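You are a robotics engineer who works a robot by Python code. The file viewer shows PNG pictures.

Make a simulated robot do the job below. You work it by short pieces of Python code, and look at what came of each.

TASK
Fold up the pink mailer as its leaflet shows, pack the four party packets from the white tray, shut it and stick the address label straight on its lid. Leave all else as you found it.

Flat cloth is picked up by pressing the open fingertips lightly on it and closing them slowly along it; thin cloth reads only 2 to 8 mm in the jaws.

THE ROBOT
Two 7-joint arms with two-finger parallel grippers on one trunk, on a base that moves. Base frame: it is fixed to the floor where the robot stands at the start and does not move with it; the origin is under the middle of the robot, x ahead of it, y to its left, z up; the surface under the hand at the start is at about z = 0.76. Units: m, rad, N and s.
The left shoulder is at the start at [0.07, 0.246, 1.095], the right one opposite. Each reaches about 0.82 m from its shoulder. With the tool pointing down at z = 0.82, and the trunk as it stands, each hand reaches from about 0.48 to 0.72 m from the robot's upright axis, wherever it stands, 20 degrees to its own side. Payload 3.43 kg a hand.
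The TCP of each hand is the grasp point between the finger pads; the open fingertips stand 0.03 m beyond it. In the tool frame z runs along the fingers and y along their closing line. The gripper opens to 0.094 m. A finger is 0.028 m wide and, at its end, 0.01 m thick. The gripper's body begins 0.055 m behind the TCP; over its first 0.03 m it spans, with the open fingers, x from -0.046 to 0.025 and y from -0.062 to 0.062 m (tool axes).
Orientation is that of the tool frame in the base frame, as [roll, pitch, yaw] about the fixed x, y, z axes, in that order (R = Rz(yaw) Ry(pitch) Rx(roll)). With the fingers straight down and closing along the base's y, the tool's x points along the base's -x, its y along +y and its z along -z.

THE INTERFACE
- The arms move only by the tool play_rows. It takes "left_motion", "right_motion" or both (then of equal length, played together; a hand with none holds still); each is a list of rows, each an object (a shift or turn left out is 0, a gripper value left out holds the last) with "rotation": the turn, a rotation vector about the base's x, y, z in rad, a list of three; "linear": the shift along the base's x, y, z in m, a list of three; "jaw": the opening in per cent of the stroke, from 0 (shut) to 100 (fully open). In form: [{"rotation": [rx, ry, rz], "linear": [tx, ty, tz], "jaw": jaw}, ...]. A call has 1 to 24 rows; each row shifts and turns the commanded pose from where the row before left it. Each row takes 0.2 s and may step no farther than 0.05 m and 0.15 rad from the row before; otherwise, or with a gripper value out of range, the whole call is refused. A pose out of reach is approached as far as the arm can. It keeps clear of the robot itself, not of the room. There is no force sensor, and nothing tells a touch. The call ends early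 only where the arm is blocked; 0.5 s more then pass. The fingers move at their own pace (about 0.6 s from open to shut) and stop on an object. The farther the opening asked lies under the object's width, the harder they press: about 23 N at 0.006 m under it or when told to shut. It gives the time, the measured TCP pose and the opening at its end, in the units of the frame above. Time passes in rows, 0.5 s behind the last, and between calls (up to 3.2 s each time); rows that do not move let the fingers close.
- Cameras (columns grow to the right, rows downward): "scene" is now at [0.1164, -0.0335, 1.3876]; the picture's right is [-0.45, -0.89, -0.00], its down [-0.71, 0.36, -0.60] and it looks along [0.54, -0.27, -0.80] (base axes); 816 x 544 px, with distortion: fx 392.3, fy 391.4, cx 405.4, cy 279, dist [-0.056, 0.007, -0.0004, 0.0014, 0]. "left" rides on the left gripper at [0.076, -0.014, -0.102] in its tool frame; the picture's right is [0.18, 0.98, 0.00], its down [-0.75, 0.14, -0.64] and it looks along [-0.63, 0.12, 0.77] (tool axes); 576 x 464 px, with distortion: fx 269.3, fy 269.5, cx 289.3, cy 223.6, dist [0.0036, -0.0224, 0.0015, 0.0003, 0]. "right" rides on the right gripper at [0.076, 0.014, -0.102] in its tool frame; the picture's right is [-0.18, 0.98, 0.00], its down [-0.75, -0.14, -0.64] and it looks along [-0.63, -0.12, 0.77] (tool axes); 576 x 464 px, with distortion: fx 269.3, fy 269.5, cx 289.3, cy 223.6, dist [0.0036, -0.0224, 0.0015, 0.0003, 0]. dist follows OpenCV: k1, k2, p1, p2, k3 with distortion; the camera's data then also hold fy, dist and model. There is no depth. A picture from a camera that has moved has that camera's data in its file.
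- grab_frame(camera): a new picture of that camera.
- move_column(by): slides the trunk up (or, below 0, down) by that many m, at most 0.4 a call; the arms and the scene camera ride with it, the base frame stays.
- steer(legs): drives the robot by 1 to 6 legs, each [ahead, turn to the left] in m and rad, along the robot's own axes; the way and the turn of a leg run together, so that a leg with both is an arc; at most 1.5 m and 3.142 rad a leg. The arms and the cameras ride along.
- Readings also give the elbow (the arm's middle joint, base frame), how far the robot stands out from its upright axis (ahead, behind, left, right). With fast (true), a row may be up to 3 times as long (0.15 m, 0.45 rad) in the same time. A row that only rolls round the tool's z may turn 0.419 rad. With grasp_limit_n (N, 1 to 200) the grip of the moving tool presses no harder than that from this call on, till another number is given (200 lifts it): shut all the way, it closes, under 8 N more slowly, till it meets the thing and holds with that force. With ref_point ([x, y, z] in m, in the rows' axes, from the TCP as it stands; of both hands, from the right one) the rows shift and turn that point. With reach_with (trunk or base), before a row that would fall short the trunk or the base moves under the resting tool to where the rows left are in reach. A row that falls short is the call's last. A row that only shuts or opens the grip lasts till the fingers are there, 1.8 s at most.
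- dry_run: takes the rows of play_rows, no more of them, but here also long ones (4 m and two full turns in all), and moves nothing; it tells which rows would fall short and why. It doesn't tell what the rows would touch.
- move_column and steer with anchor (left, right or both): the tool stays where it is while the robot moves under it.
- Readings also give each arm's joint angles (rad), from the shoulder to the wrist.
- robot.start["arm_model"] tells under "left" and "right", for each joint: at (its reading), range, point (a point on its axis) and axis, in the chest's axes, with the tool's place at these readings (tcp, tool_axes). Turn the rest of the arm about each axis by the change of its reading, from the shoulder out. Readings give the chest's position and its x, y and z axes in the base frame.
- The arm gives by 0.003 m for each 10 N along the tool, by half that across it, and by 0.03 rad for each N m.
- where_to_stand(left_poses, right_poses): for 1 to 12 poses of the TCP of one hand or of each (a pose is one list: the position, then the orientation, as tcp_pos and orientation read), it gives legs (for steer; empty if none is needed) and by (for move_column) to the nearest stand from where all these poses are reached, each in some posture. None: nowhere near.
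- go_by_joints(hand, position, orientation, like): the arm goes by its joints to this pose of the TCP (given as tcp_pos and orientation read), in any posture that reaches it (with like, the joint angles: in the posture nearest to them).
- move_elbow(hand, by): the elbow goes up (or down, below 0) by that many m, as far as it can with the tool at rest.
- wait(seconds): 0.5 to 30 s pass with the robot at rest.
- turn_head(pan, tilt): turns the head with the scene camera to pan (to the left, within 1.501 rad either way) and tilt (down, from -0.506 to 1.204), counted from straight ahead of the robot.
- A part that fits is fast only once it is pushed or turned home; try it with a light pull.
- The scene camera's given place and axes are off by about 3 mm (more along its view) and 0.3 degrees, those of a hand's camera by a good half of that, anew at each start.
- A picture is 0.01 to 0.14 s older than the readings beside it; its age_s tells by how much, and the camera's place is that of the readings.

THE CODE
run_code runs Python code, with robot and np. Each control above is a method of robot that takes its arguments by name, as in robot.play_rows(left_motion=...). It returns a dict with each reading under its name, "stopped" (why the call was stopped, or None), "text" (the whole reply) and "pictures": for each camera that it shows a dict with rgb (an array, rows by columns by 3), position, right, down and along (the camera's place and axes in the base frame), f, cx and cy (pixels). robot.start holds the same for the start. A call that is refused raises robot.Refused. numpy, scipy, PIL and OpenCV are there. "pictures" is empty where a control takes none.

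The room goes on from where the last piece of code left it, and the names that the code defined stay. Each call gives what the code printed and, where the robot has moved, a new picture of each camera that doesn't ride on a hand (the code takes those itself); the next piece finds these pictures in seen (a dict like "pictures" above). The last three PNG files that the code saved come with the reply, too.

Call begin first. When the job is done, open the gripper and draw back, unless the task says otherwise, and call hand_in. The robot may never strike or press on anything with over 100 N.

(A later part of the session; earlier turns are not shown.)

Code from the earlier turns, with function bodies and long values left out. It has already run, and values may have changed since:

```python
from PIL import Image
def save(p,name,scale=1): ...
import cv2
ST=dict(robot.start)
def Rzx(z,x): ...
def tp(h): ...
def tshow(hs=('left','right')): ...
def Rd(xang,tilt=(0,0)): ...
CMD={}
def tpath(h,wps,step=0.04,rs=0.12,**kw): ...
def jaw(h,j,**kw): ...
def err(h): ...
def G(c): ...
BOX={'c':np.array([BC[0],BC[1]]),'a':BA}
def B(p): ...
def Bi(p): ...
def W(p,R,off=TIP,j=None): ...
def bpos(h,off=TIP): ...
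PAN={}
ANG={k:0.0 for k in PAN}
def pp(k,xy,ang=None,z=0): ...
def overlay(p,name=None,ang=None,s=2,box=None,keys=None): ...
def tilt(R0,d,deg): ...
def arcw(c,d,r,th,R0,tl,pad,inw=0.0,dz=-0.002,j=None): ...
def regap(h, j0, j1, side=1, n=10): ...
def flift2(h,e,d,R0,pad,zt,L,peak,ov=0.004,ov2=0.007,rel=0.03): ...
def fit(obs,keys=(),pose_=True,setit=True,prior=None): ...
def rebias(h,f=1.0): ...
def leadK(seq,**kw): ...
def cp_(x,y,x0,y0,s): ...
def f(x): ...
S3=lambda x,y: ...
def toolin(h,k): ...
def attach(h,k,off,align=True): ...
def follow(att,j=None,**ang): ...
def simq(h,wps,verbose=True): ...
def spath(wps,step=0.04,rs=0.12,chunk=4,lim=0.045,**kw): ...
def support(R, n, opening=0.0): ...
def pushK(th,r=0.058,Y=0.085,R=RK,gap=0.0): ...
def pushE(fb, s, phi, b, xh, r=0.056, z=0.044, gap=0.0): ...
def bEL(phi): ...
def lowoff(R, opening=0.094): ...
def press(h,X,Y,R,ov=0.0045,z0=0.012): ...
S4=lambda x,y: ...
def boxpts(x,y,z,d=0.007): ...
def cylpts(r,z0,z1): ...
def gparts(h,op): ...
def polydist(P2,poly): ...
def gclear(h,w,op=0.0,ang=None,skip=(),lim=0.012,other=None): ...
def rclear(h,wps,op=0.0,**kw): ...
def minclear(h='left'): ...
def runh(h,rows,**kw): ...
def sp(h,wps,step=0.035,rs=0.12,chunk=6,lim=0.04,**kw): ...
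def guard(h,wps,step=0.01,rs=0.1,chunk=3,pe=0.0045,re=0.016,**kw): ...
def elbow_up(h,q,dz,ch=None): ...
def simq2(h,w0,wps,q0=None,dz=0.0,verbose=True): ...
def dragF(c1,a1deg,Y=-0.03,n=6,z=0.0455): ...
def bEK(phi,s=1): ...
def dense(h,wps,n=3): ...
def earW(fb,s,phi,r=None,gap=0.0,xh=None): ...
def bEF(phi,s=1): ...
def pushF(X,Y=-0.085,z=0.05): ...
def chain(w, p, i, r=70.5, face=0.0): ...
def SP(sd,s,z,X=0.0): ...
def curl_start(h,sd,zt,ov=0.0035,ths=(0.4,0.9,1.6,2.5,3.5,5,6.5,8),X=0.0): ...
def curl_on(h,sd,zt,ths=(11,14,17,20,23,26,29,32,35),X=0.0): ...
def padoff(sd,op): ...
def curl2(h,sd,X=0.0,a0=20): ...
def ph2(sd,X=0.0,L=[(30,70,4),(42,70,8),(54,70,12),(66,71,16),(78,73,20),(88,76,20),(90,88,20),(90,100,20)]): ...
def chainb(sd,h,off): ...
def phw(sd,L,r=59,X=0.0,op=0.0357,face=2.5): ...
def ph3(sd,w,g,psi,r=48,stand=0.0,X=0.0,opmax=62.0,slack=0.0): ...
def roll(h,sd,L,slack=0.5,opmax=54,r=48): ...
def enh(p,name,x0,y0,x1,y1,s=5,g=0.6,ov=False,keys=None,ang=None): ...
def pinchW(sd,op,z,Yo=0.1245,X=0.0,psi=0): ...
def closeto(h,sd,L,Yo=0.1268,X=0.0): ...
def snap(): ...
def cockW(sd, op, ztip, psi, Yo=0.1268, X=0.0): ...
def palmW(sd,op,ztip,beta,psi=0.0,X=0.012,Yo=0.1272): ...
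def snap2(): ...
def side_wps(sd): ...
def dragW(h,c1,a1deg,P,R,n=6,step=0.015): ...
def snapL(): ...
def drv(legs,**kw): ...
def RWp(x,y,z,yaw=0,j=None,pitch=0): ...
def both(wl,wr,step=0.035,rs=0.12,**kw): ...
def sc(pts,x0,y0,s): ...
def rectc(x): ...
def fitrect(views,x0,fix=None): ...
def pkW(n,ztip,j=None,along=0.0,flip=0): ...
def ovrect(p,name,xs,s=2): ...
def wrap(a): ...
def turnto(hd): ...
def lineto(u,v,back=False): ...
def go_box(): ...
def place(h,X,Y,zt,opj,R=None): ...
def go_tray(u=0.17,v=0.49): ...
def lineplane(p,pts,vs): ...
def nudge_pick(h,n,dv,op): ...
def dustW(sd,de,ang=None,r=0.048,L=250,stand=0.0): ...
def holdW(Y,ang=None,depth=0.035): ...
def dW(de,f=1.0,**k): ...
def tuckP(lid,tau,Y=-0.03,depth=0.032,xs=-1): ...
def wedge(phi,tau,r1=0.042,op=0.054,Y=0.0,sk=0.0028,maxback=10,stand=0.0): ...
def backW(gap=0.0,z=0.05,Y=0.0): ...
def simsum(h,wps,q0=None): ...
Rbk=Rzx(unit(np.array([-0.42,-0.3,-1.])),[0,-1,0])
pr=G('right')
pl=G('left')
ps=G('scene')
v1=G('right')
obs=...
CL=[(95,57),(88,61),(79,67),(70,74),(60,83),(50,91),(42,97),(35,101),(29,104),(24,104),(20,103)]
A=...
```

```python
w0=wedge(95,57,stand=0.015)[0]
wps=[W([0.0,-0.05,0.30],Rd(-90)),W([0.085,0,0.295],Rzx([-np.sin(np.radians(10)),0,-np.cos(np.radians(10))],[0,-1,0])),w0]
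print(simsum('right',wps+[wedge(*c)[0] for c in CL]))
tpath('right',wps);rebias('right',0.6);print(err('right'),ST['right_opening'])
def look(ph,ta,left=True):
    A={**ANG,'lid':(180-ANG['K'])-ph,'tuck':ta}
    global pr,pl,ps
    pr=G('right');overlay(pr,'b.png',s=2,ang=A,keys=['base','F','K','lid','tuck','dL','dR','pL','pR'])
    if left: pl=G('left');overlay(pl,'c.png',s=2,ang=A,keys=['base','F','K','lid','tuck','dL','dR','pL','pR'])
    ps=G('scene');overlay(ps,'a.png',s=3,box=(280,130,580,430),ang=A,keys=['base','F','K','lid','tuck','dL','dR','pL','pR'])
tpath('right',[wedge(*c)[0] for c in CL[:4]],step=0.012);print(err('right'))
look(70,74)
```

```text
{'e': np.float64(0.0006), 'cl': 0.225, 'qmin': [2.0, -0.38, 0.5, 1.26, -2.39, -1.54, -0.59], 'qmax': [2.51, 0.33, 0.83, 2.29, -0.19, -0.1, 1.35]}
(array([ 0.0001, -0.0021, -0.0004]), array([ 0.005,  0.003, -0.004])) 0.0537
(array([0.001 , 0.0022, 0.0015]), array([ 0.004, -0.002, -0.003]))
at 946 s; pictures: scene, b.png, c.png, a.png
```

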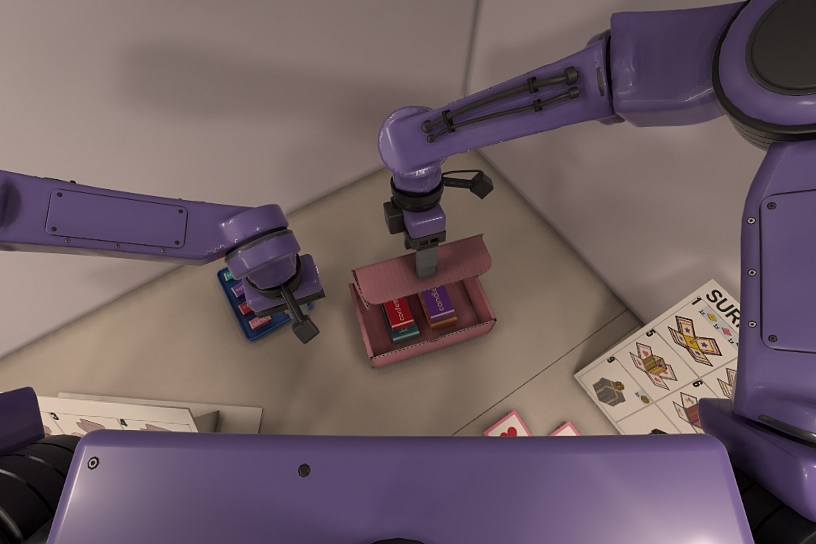

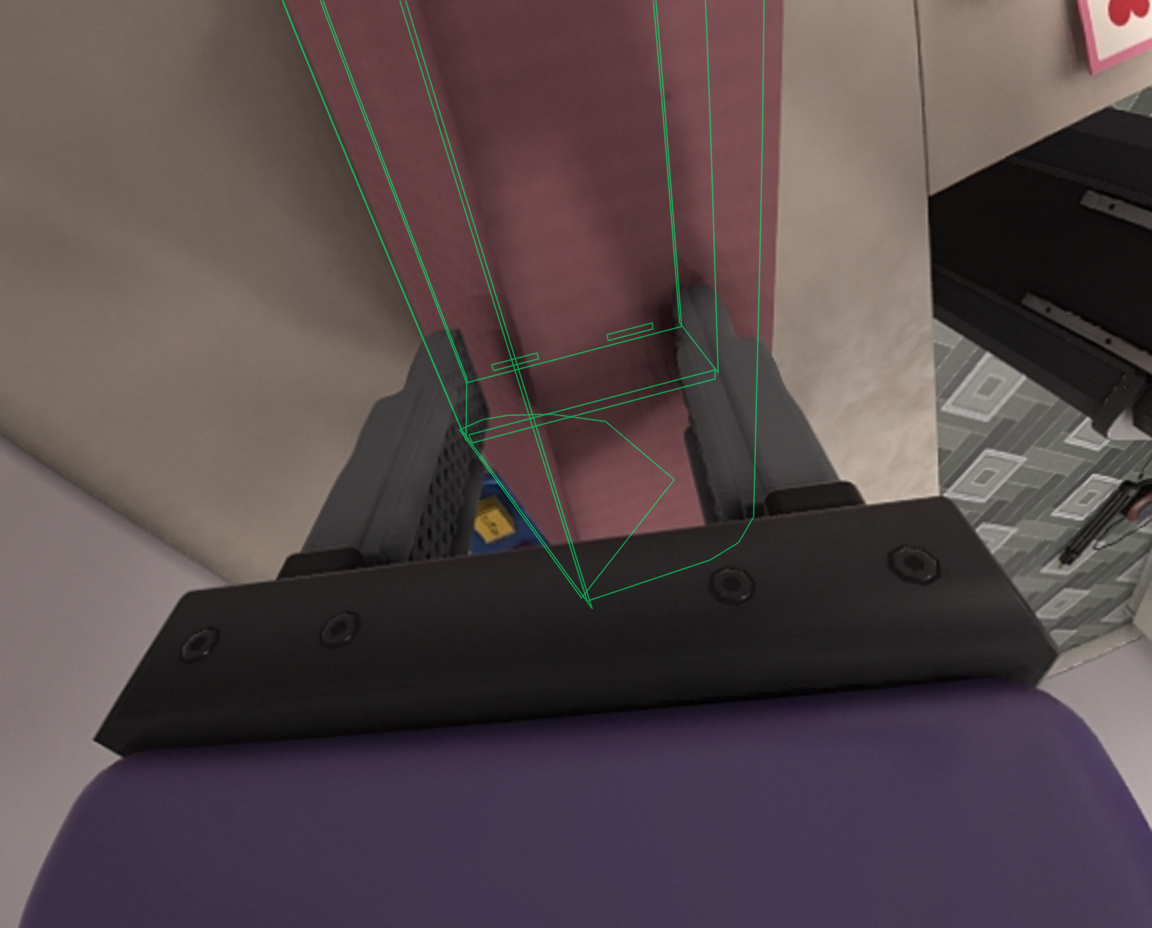

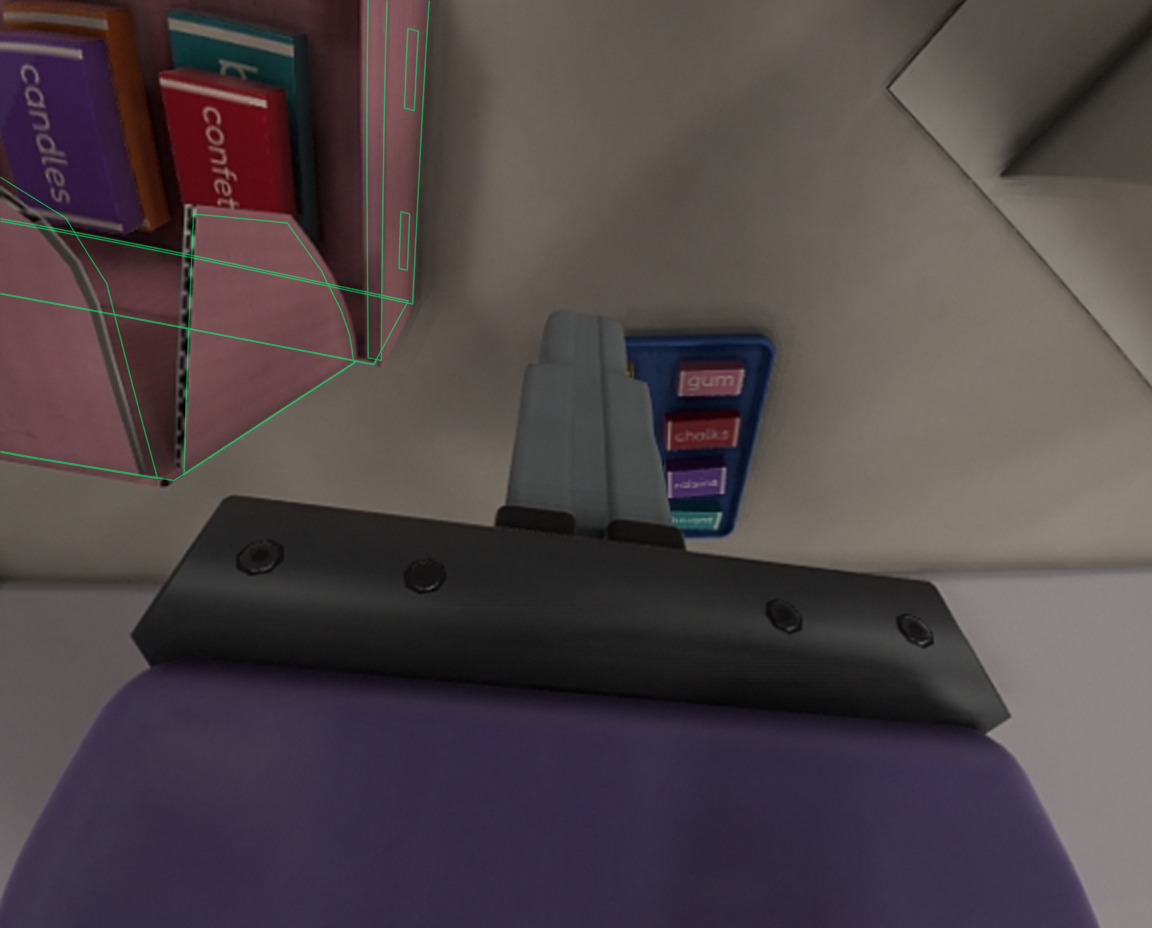

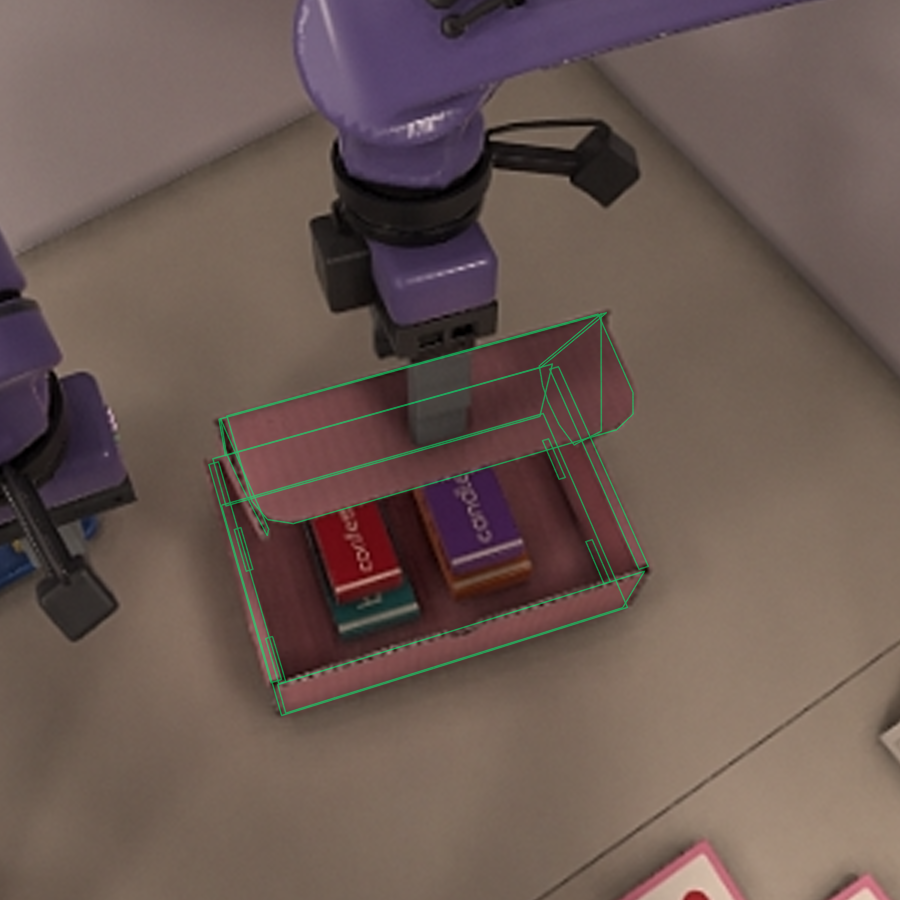

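```python
tpath('right',[wedge(60,83)[0],wedge(55,87)[0]],step=0.012);print(err('right'))
wl=[W([0.12,0.2,0.16],Rd(-110)),W([0.13,0.1,0.14],Rd(-90)),backW(0.02,z=0.1),backW(0.012,z=0.05)]
print(simsum('left',wl))
look(55,87)
```

```text
(array([0.0023, 0.0043, 0.0001]), array([ 0.005,  0.003, -0.004]))
{'e': np.float64(0.0002), 'cl': 0.106, 'qmin': [1.26, 0.21, 0.97, 0.97, 1.24, 1.3, -0.99], 'qmax': [1.83, 0.81, 1.31, 1.9, 1.67, 1.36, -0.55]}
at 947 s; pictures: scene, b.png, c.png, a.png
```

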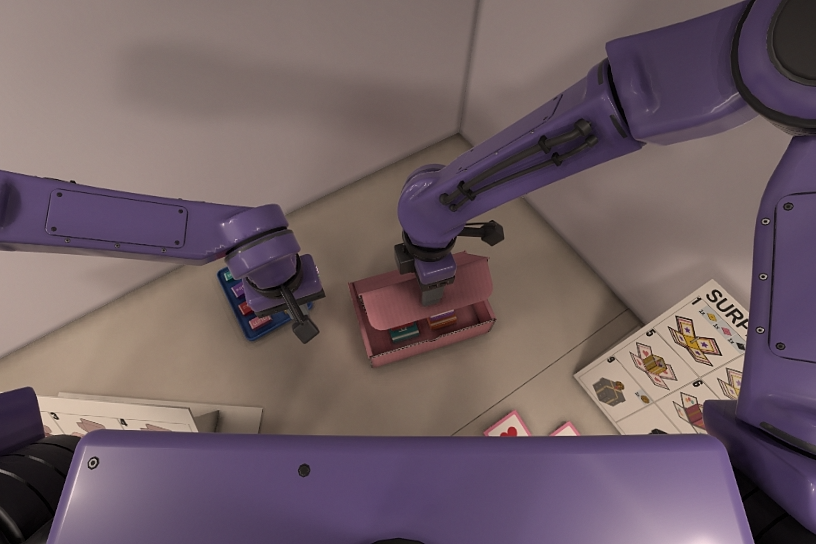

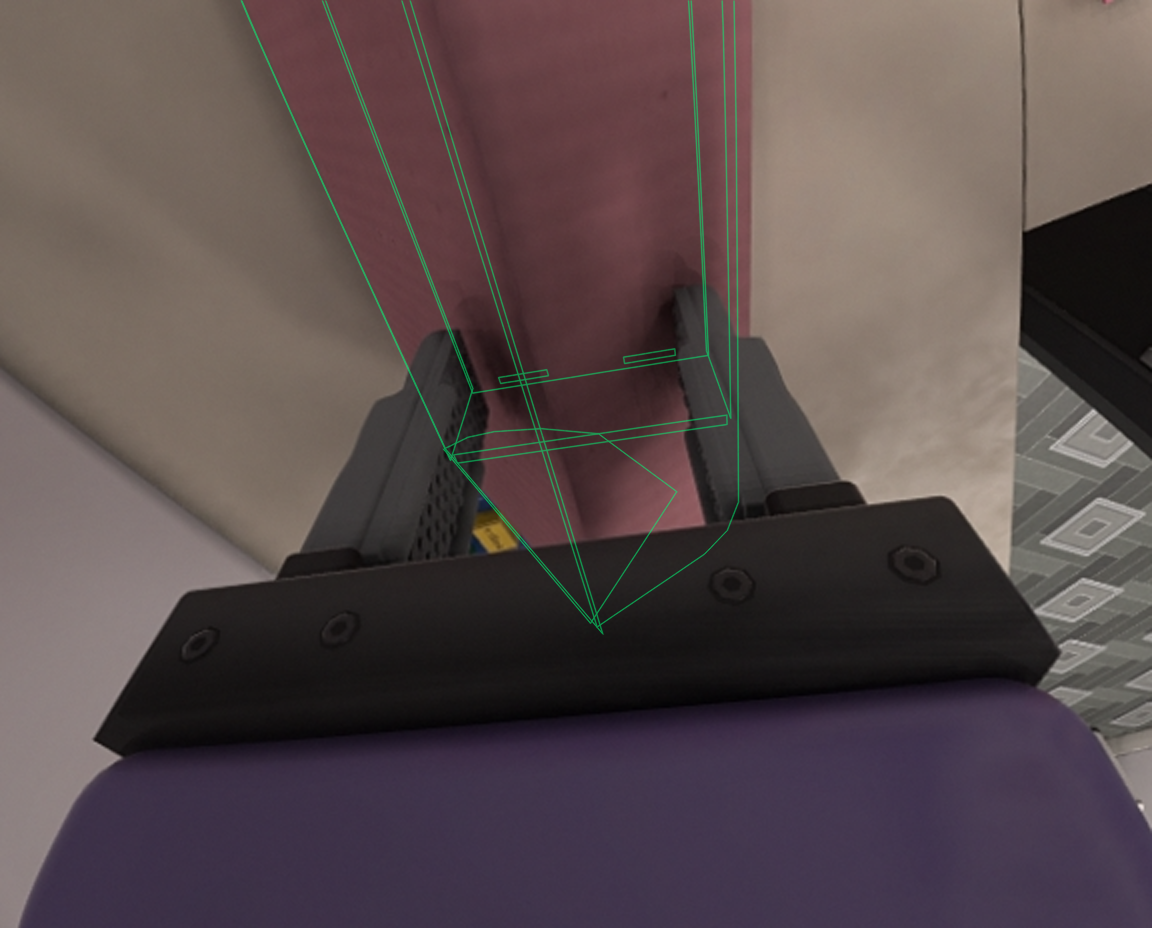

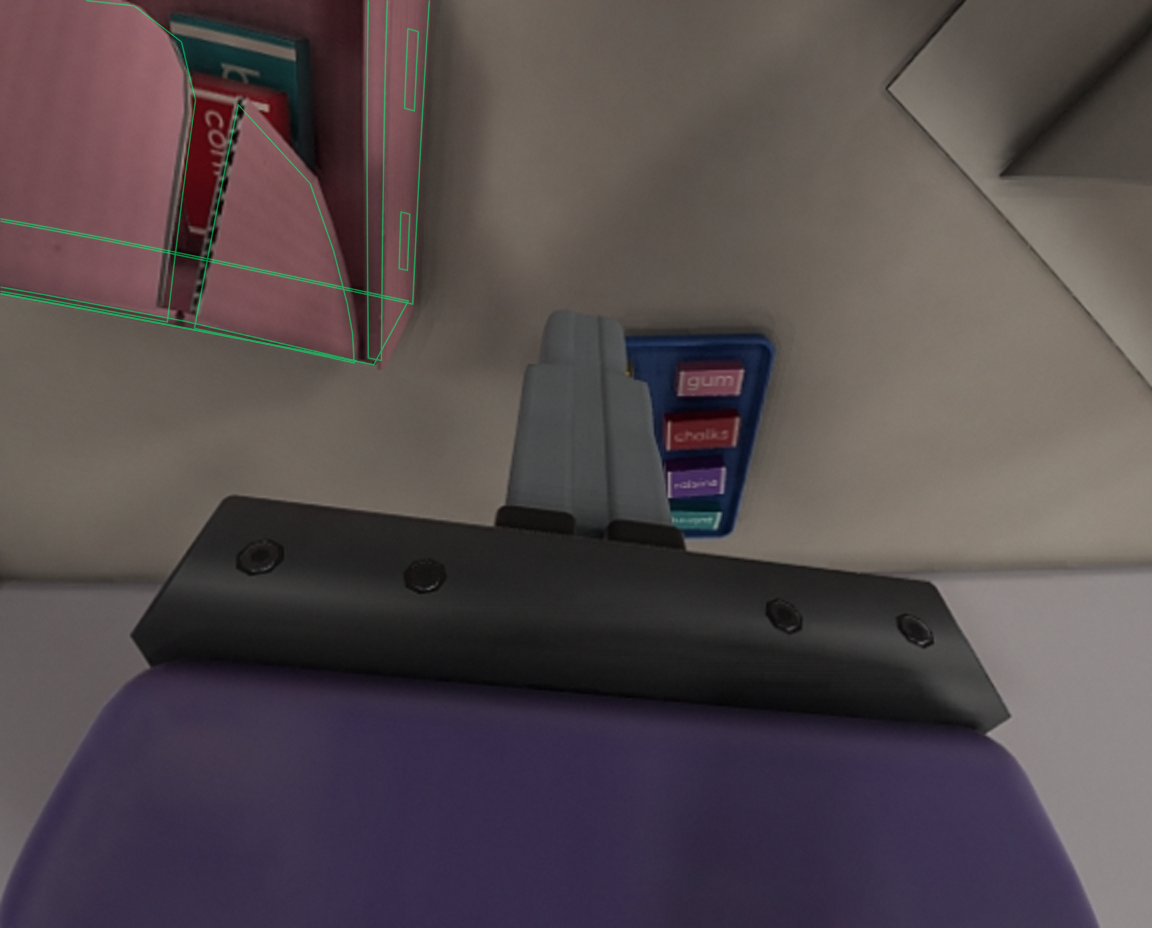

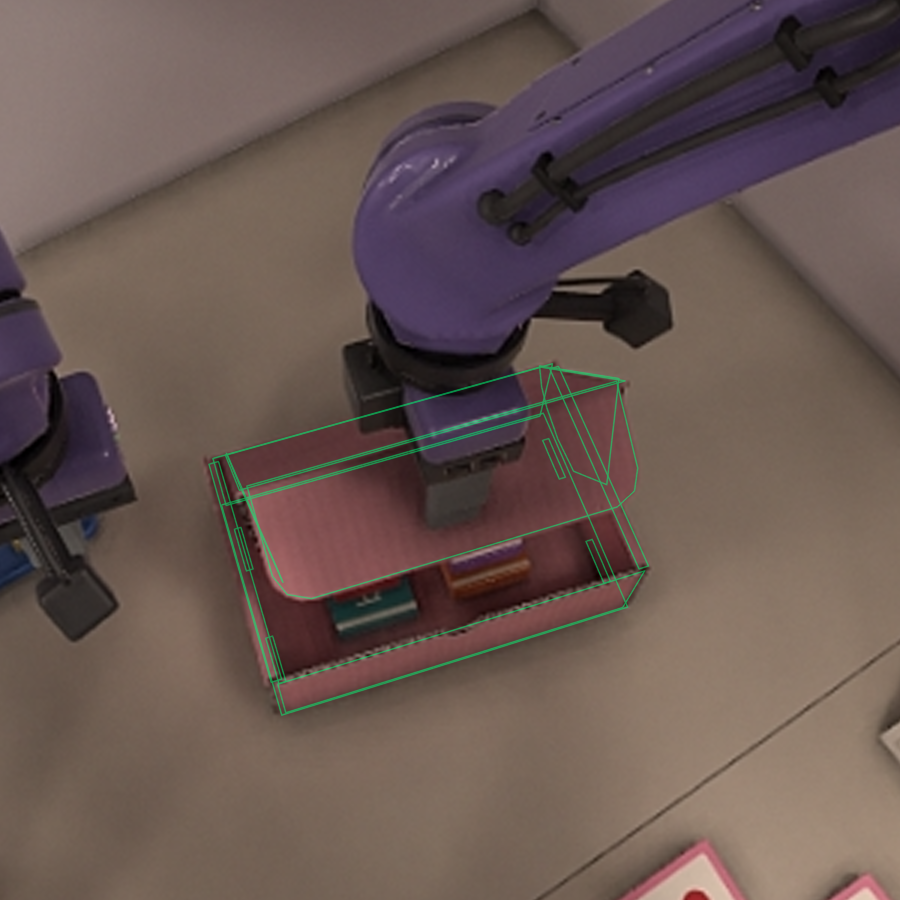

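```python
A={'lid':91-55,'tuck':87}
for w in wl+[backW()]: print(gclear('left',w,0,A,other=(CMD['right'],0.054)))
tpath('left',wl[:3]);rebias('left',0.5);tpath('left',[wl[3]],step=0.02);rebias('left',0.5);tshow(['left']);print(bpos('left',support(Rbk,np.array([-1.,0,0]))*[0,1,1]).round(4))
look(55,87)
```

```text
{}
{}
{}
{'f+:K': 12}
{'f+:K': 0, 'f+:lid': 7, 'f-:K': 9}
left tcp [ 0.7223 -0.6315  0.8372] x [-0.15 -0.96  0.25] z [-0.43 -0.16 -0.89] open 0.0001 q [1.27, 0.22, 1.29, 0.98, 1.68, 1.29, -0.99] elb [ 0.72 -0.31  1.15]
[0.0948 0.0003 0.0514]
at 953 s; pictures: scene, b.png, c.png, a.png
```

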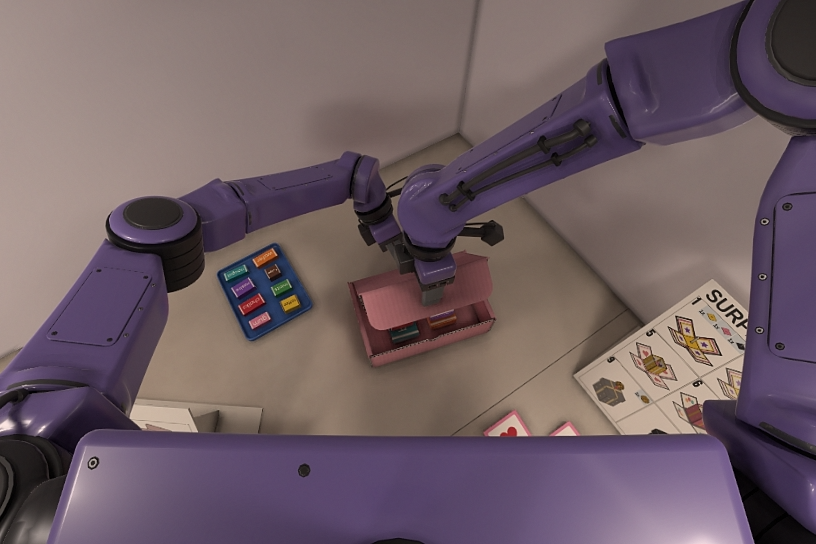

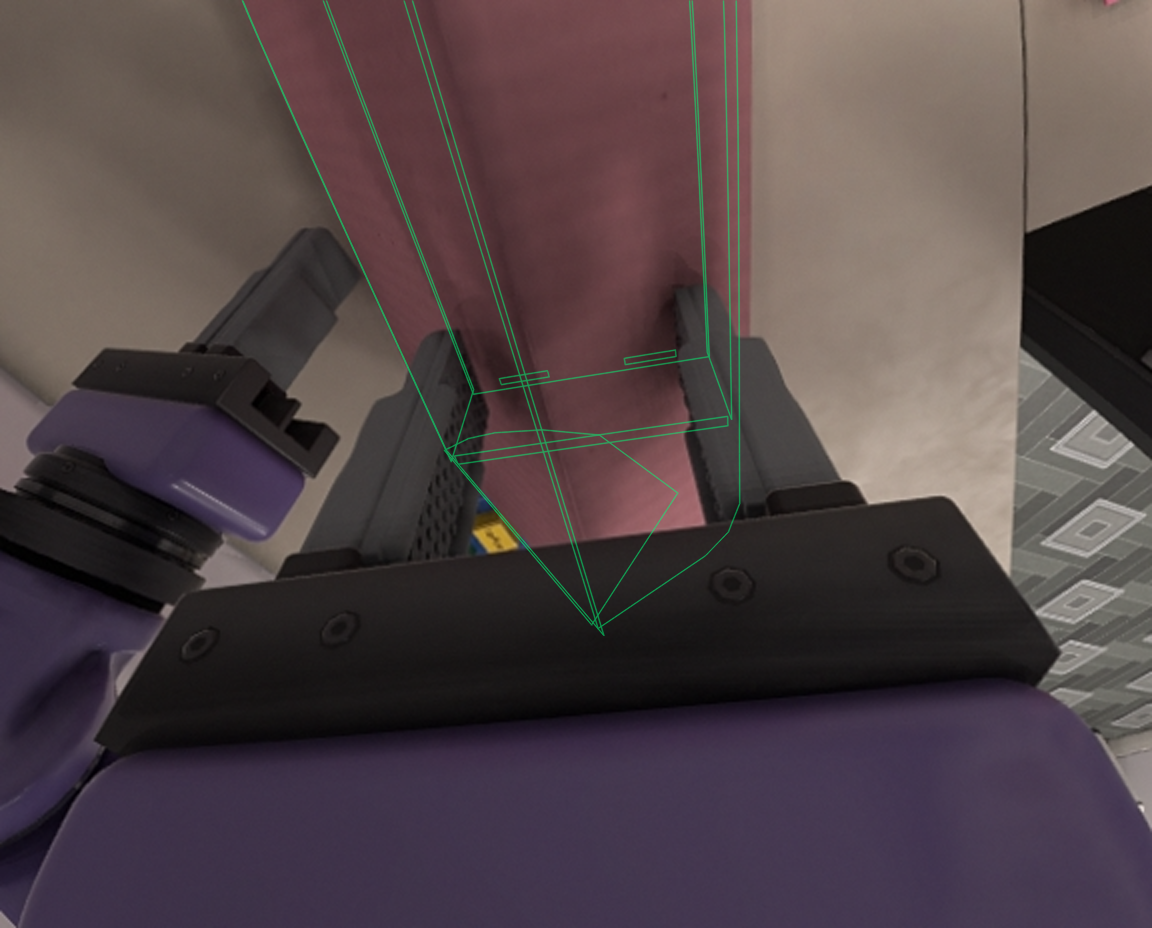

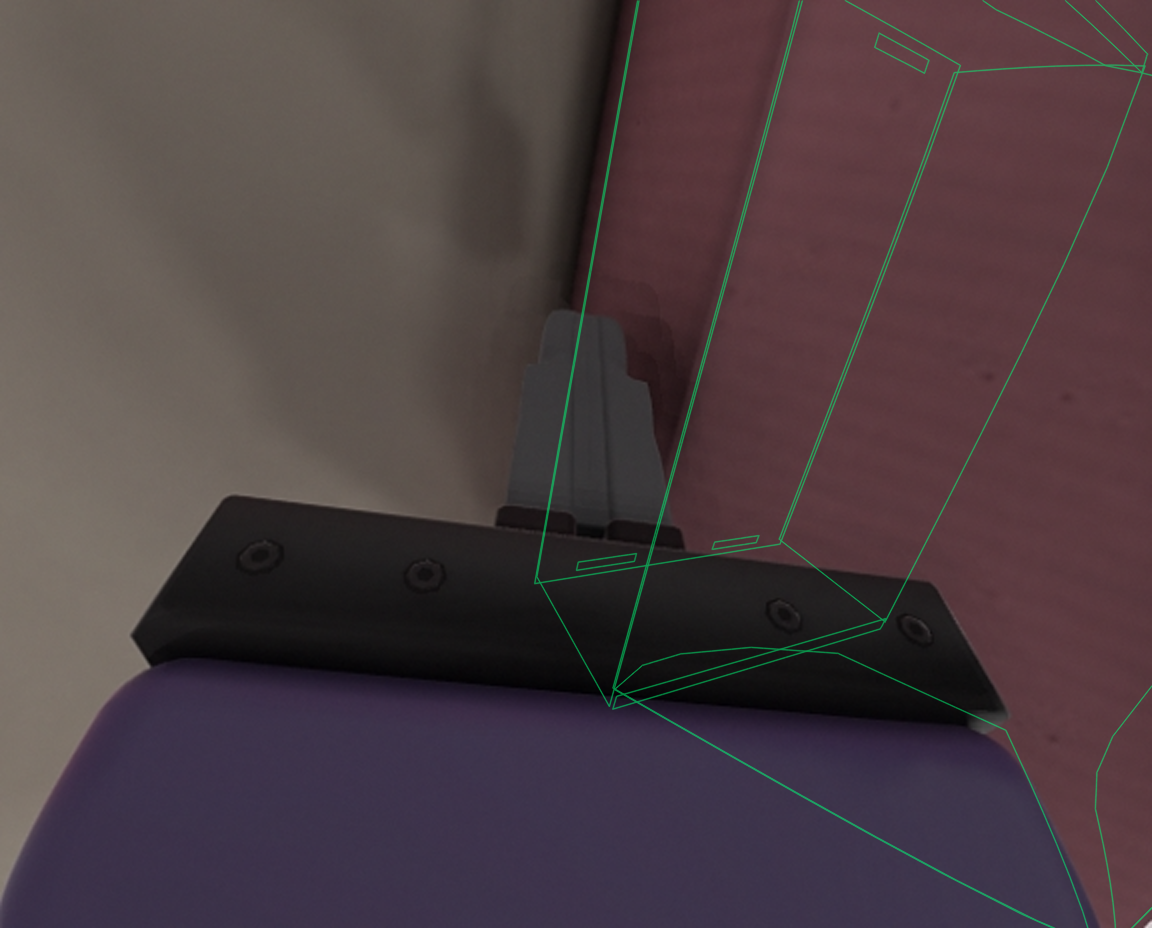

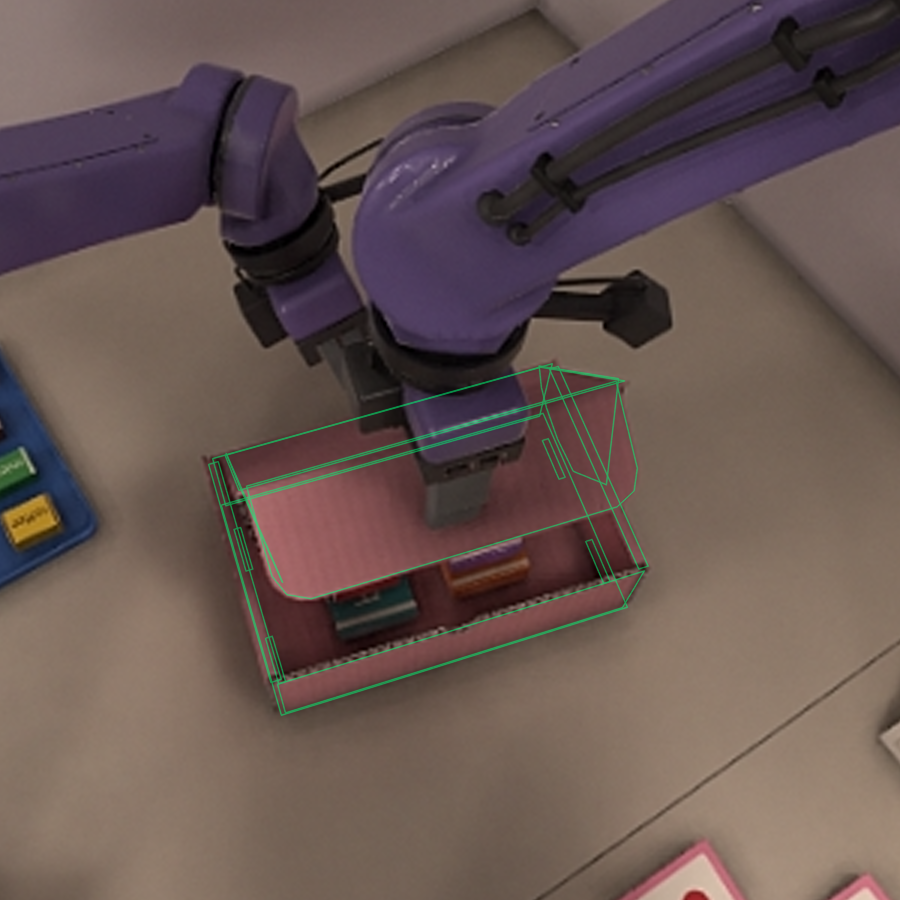

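```python
tpath('left',[backW(0.0025)],step=0.004);print(err('left'),bpos('left',support(Rbk,np.array([-1.,0,0]))*[0,1,1]).round(4))
rebias('right',0.5)
tpath('right',[wedge(*c)[0] for c in [(50,91),(42,97),(35,101)]],step=0.008);print(err('right'),err('left'));tshow(['right'])
look(35,101)
```

```text
(array([0.0008, 0.0009, 0.0013]), array([-0.004, -0.002, -0.   ])) [0.0866 0.001  0.0513]
(array([-0.0001,  0.0009,  0.0002]), array([ 0.003, -0.001, -0.005])) (array([0.0013, 0.0011, 0.0015]), array([-0.004, -0.002, -0.   ]))
right tcp [ 0.5626 -0.5969  0.9229] x [-0.26 -0.96 -0.  ] z [ 0.34 -0.09 -0.94] open 0.054 q [2.21, -0.02, 0.61, 2.24, -1.98, -0.66, 0.75] elb [ 0.42 -0.72  1.4 ]
at 956 s; pictures: scene, b.png, c.png, a.png
```

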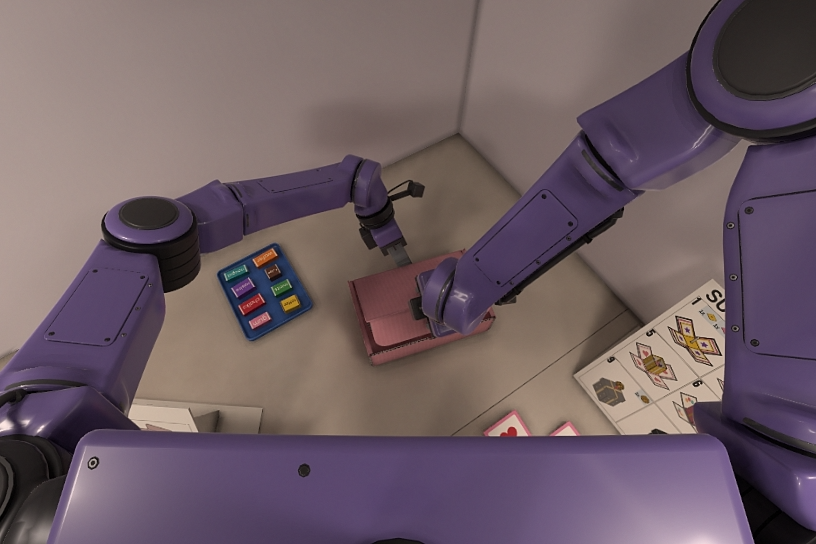

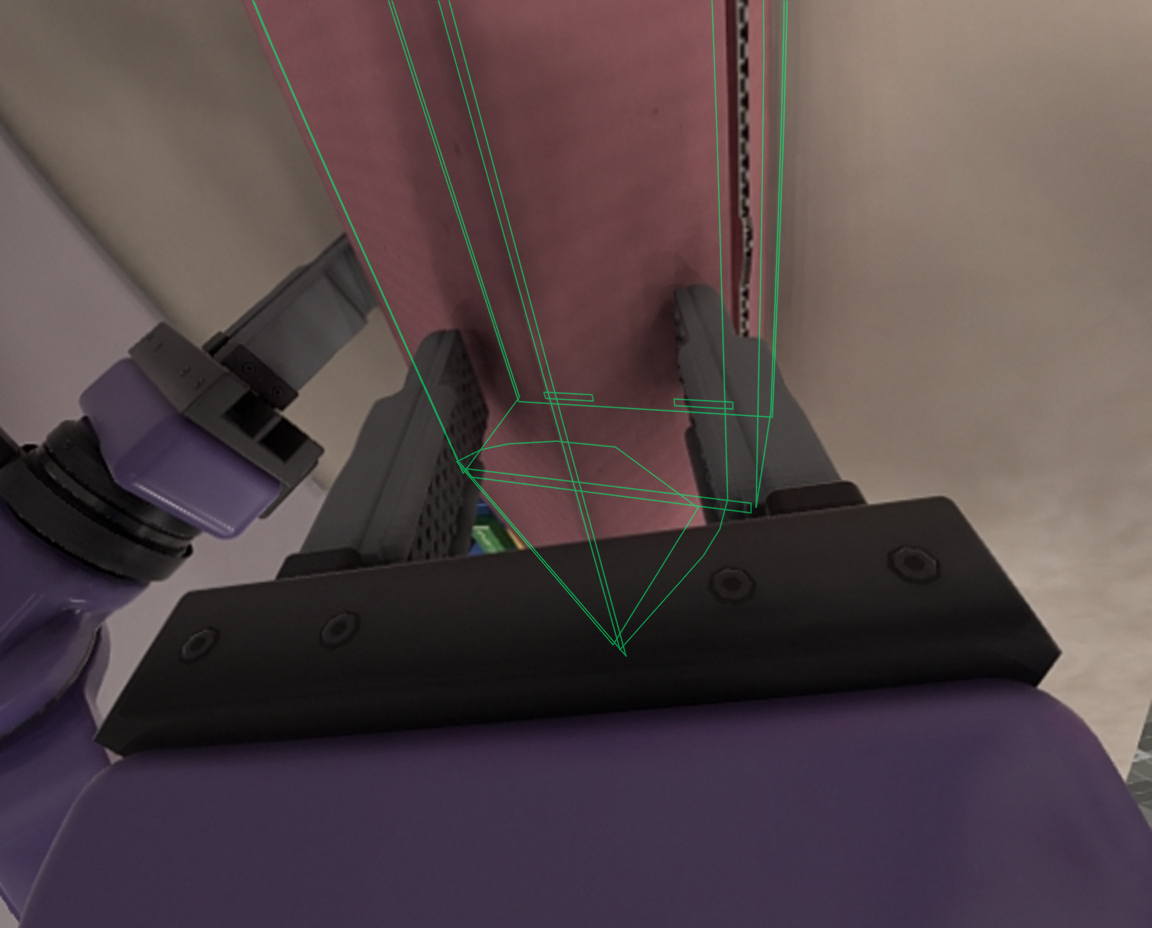

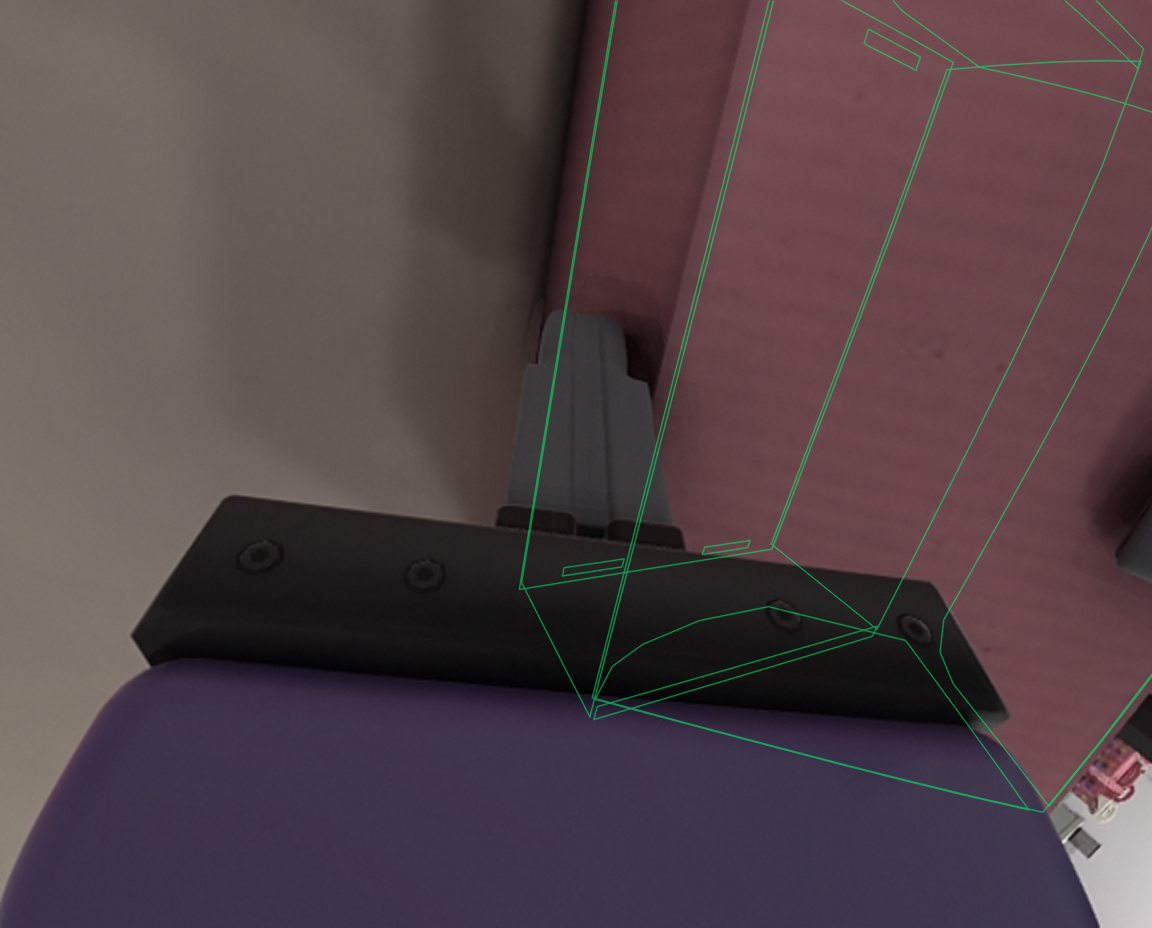

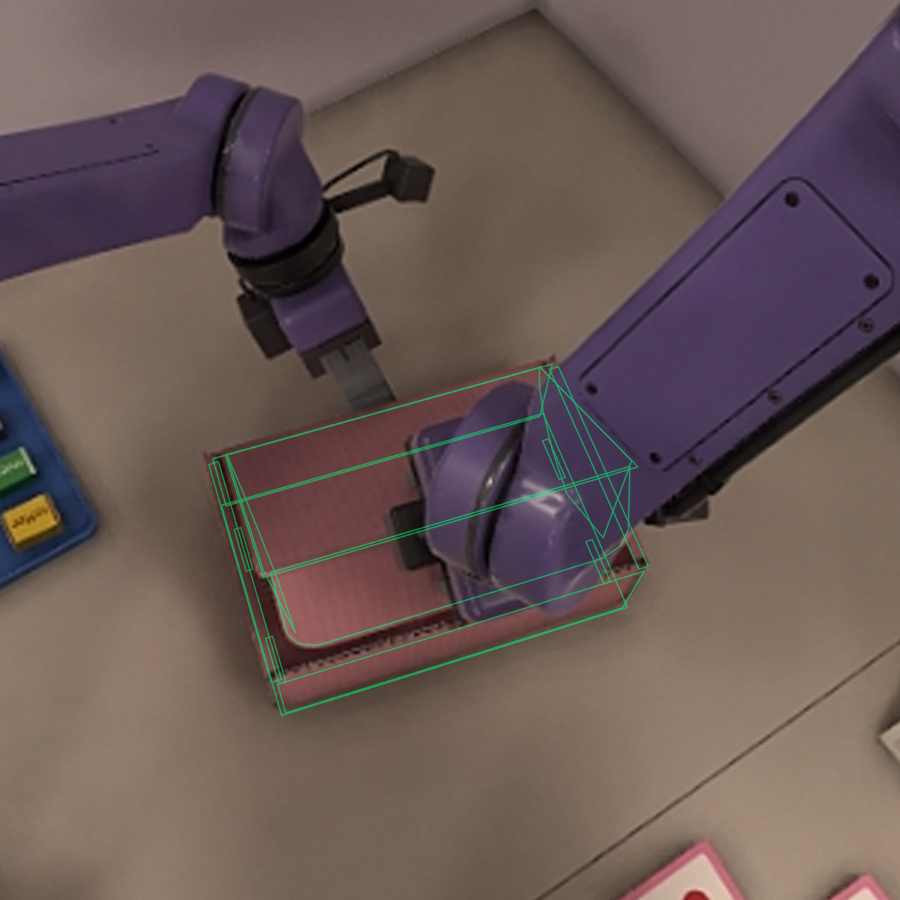

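```python
ANG['lid']=91-35;ANG['tuck']=101
obs=[(pr,'F',1,(742,20),2,-0.001),(pr,'F',1,(744,180),2,-0.001),(pr,'F',1,(744,320),2,-0.001),(pr,'tuck',3,(726,20),2,-0.002),(pr,'tuck',3,(731,270),2,-0.002),(pr,'lid',1,(405,20),2,-0.002),(pr,'lid',1,(478,280),2,-0.002)]
fit(obs,('lid','tuck'),prior=[0.01,1,0.3,0.05,0.05])
print((pp('tuck',(374,0),None,-0.002)*1000).round(1),(pp('F',(-151.5,0))*1000).round(1))
overlay(pr,'b.png',s=4,box=(150,0,450,250),keys=['F','lid','tuck'])
Image.fromarray(cv2.resize(enh(pr['rgb'][0:250,150:450]) if False else pr['rgb'][0:250,150:450],None,fx=4,fy=4,interpolation=cv2.INTER_CUBIC)).save('c.png')
```

```text
box [ 0.6151 -0.6102] -15.14 d [ 5.4 -0.  -0.2] {'lid': np.float64(54.6), 'tuck': np.float64(91.4)} res [-0.3  0.1  0.2 -0.1  0.1  0.7 -0.7]
[-80.3   0.  105.7] [-79.1   0.   71. ]
at 956 s; pictures: b.png, c.png
```

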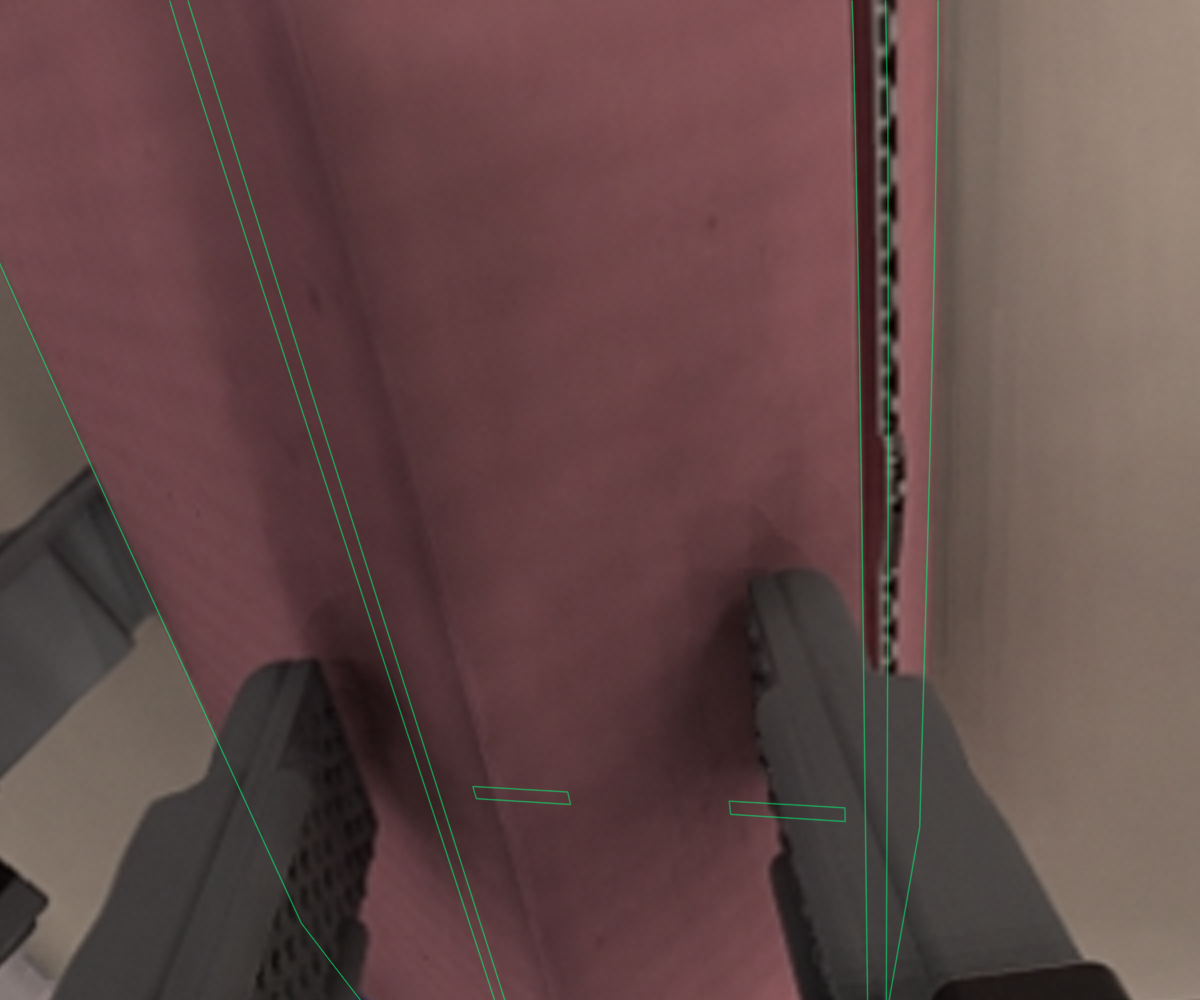

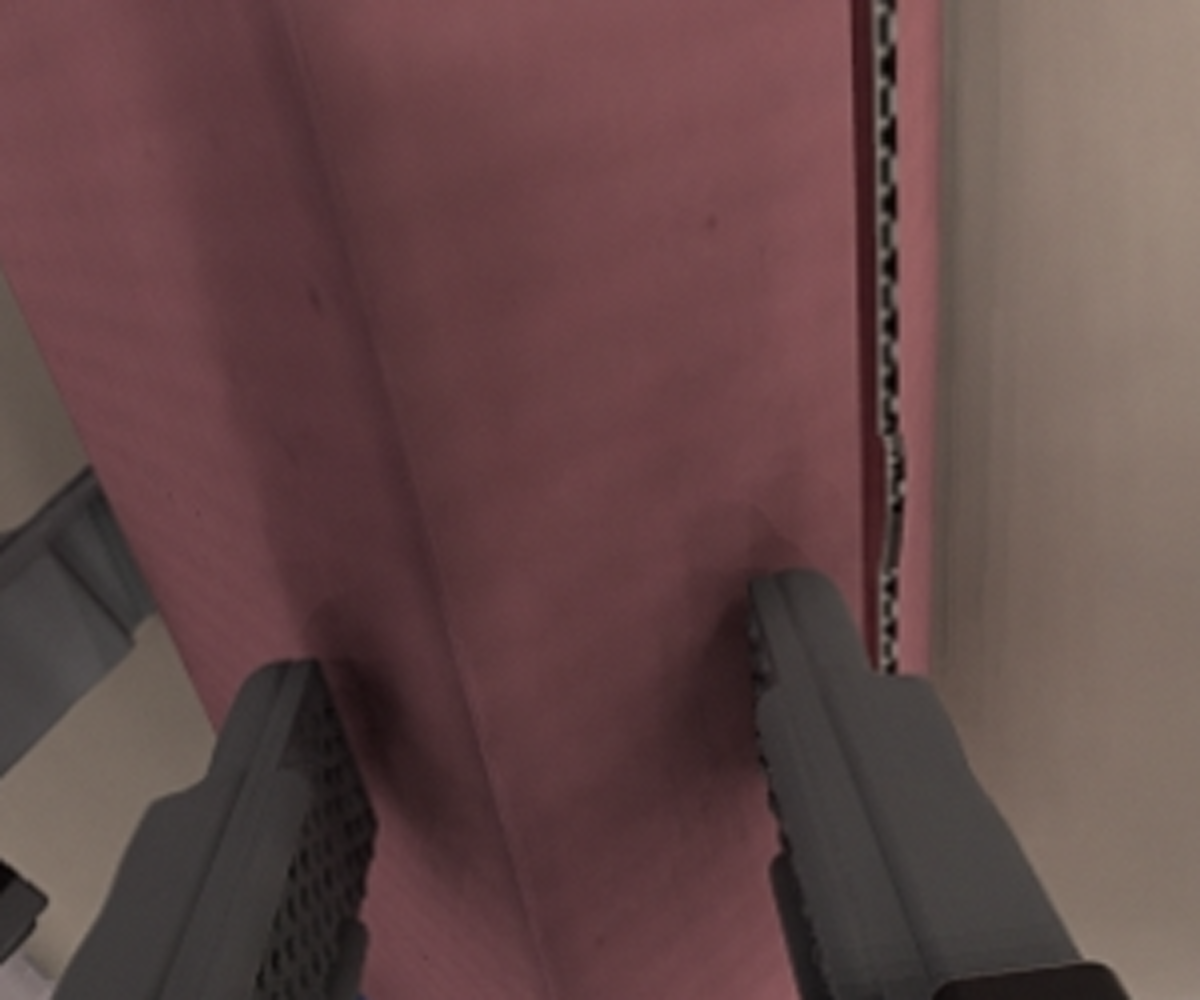

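```python
obs=obs[:5]+[(pr,'lid',1,(441,10),2,-0.001),(pr,'lid',1,(535,350),2,-0.001)]
fit(obs,('lid','tuck'),prior=[0.01,1,0.3,0.02,0.02])
print((pp('tuck',(374,0),None,-0.002)*1000).round(1),(pp('F',(-151.5,0))*1000).round(1))
overlay(ps,'a.png',s=5,box=(330,230,510,380),keys=['F','lid','tuck','K'])
overlay(pl,'c.png',s=2,keys=['F','lid','tuck','K'])
p,R=tp('right');print('tips',Bi(p+R.apply([0,0.027,0.03])).round(4),Bi(p+R.apply([0,-0.027,0.03])).round(4))
```

```text
box [ 0.6151 -0.6102] -14.94 d [-0.1  0.   0.2] {'lid': np.float64(57.2), 'tuck': np.float64(93.9)} res [-0.1  0.1  0.   0.  -0.   0.1 -0.1]
[-79.    0.   96.8] [-79.1   0.   71. ]
tips [-0.0689 -0.0004  0.1226] [-0.0184 -0.0007  0.1416]
at 956 s; pictures: a.png, c.png
```

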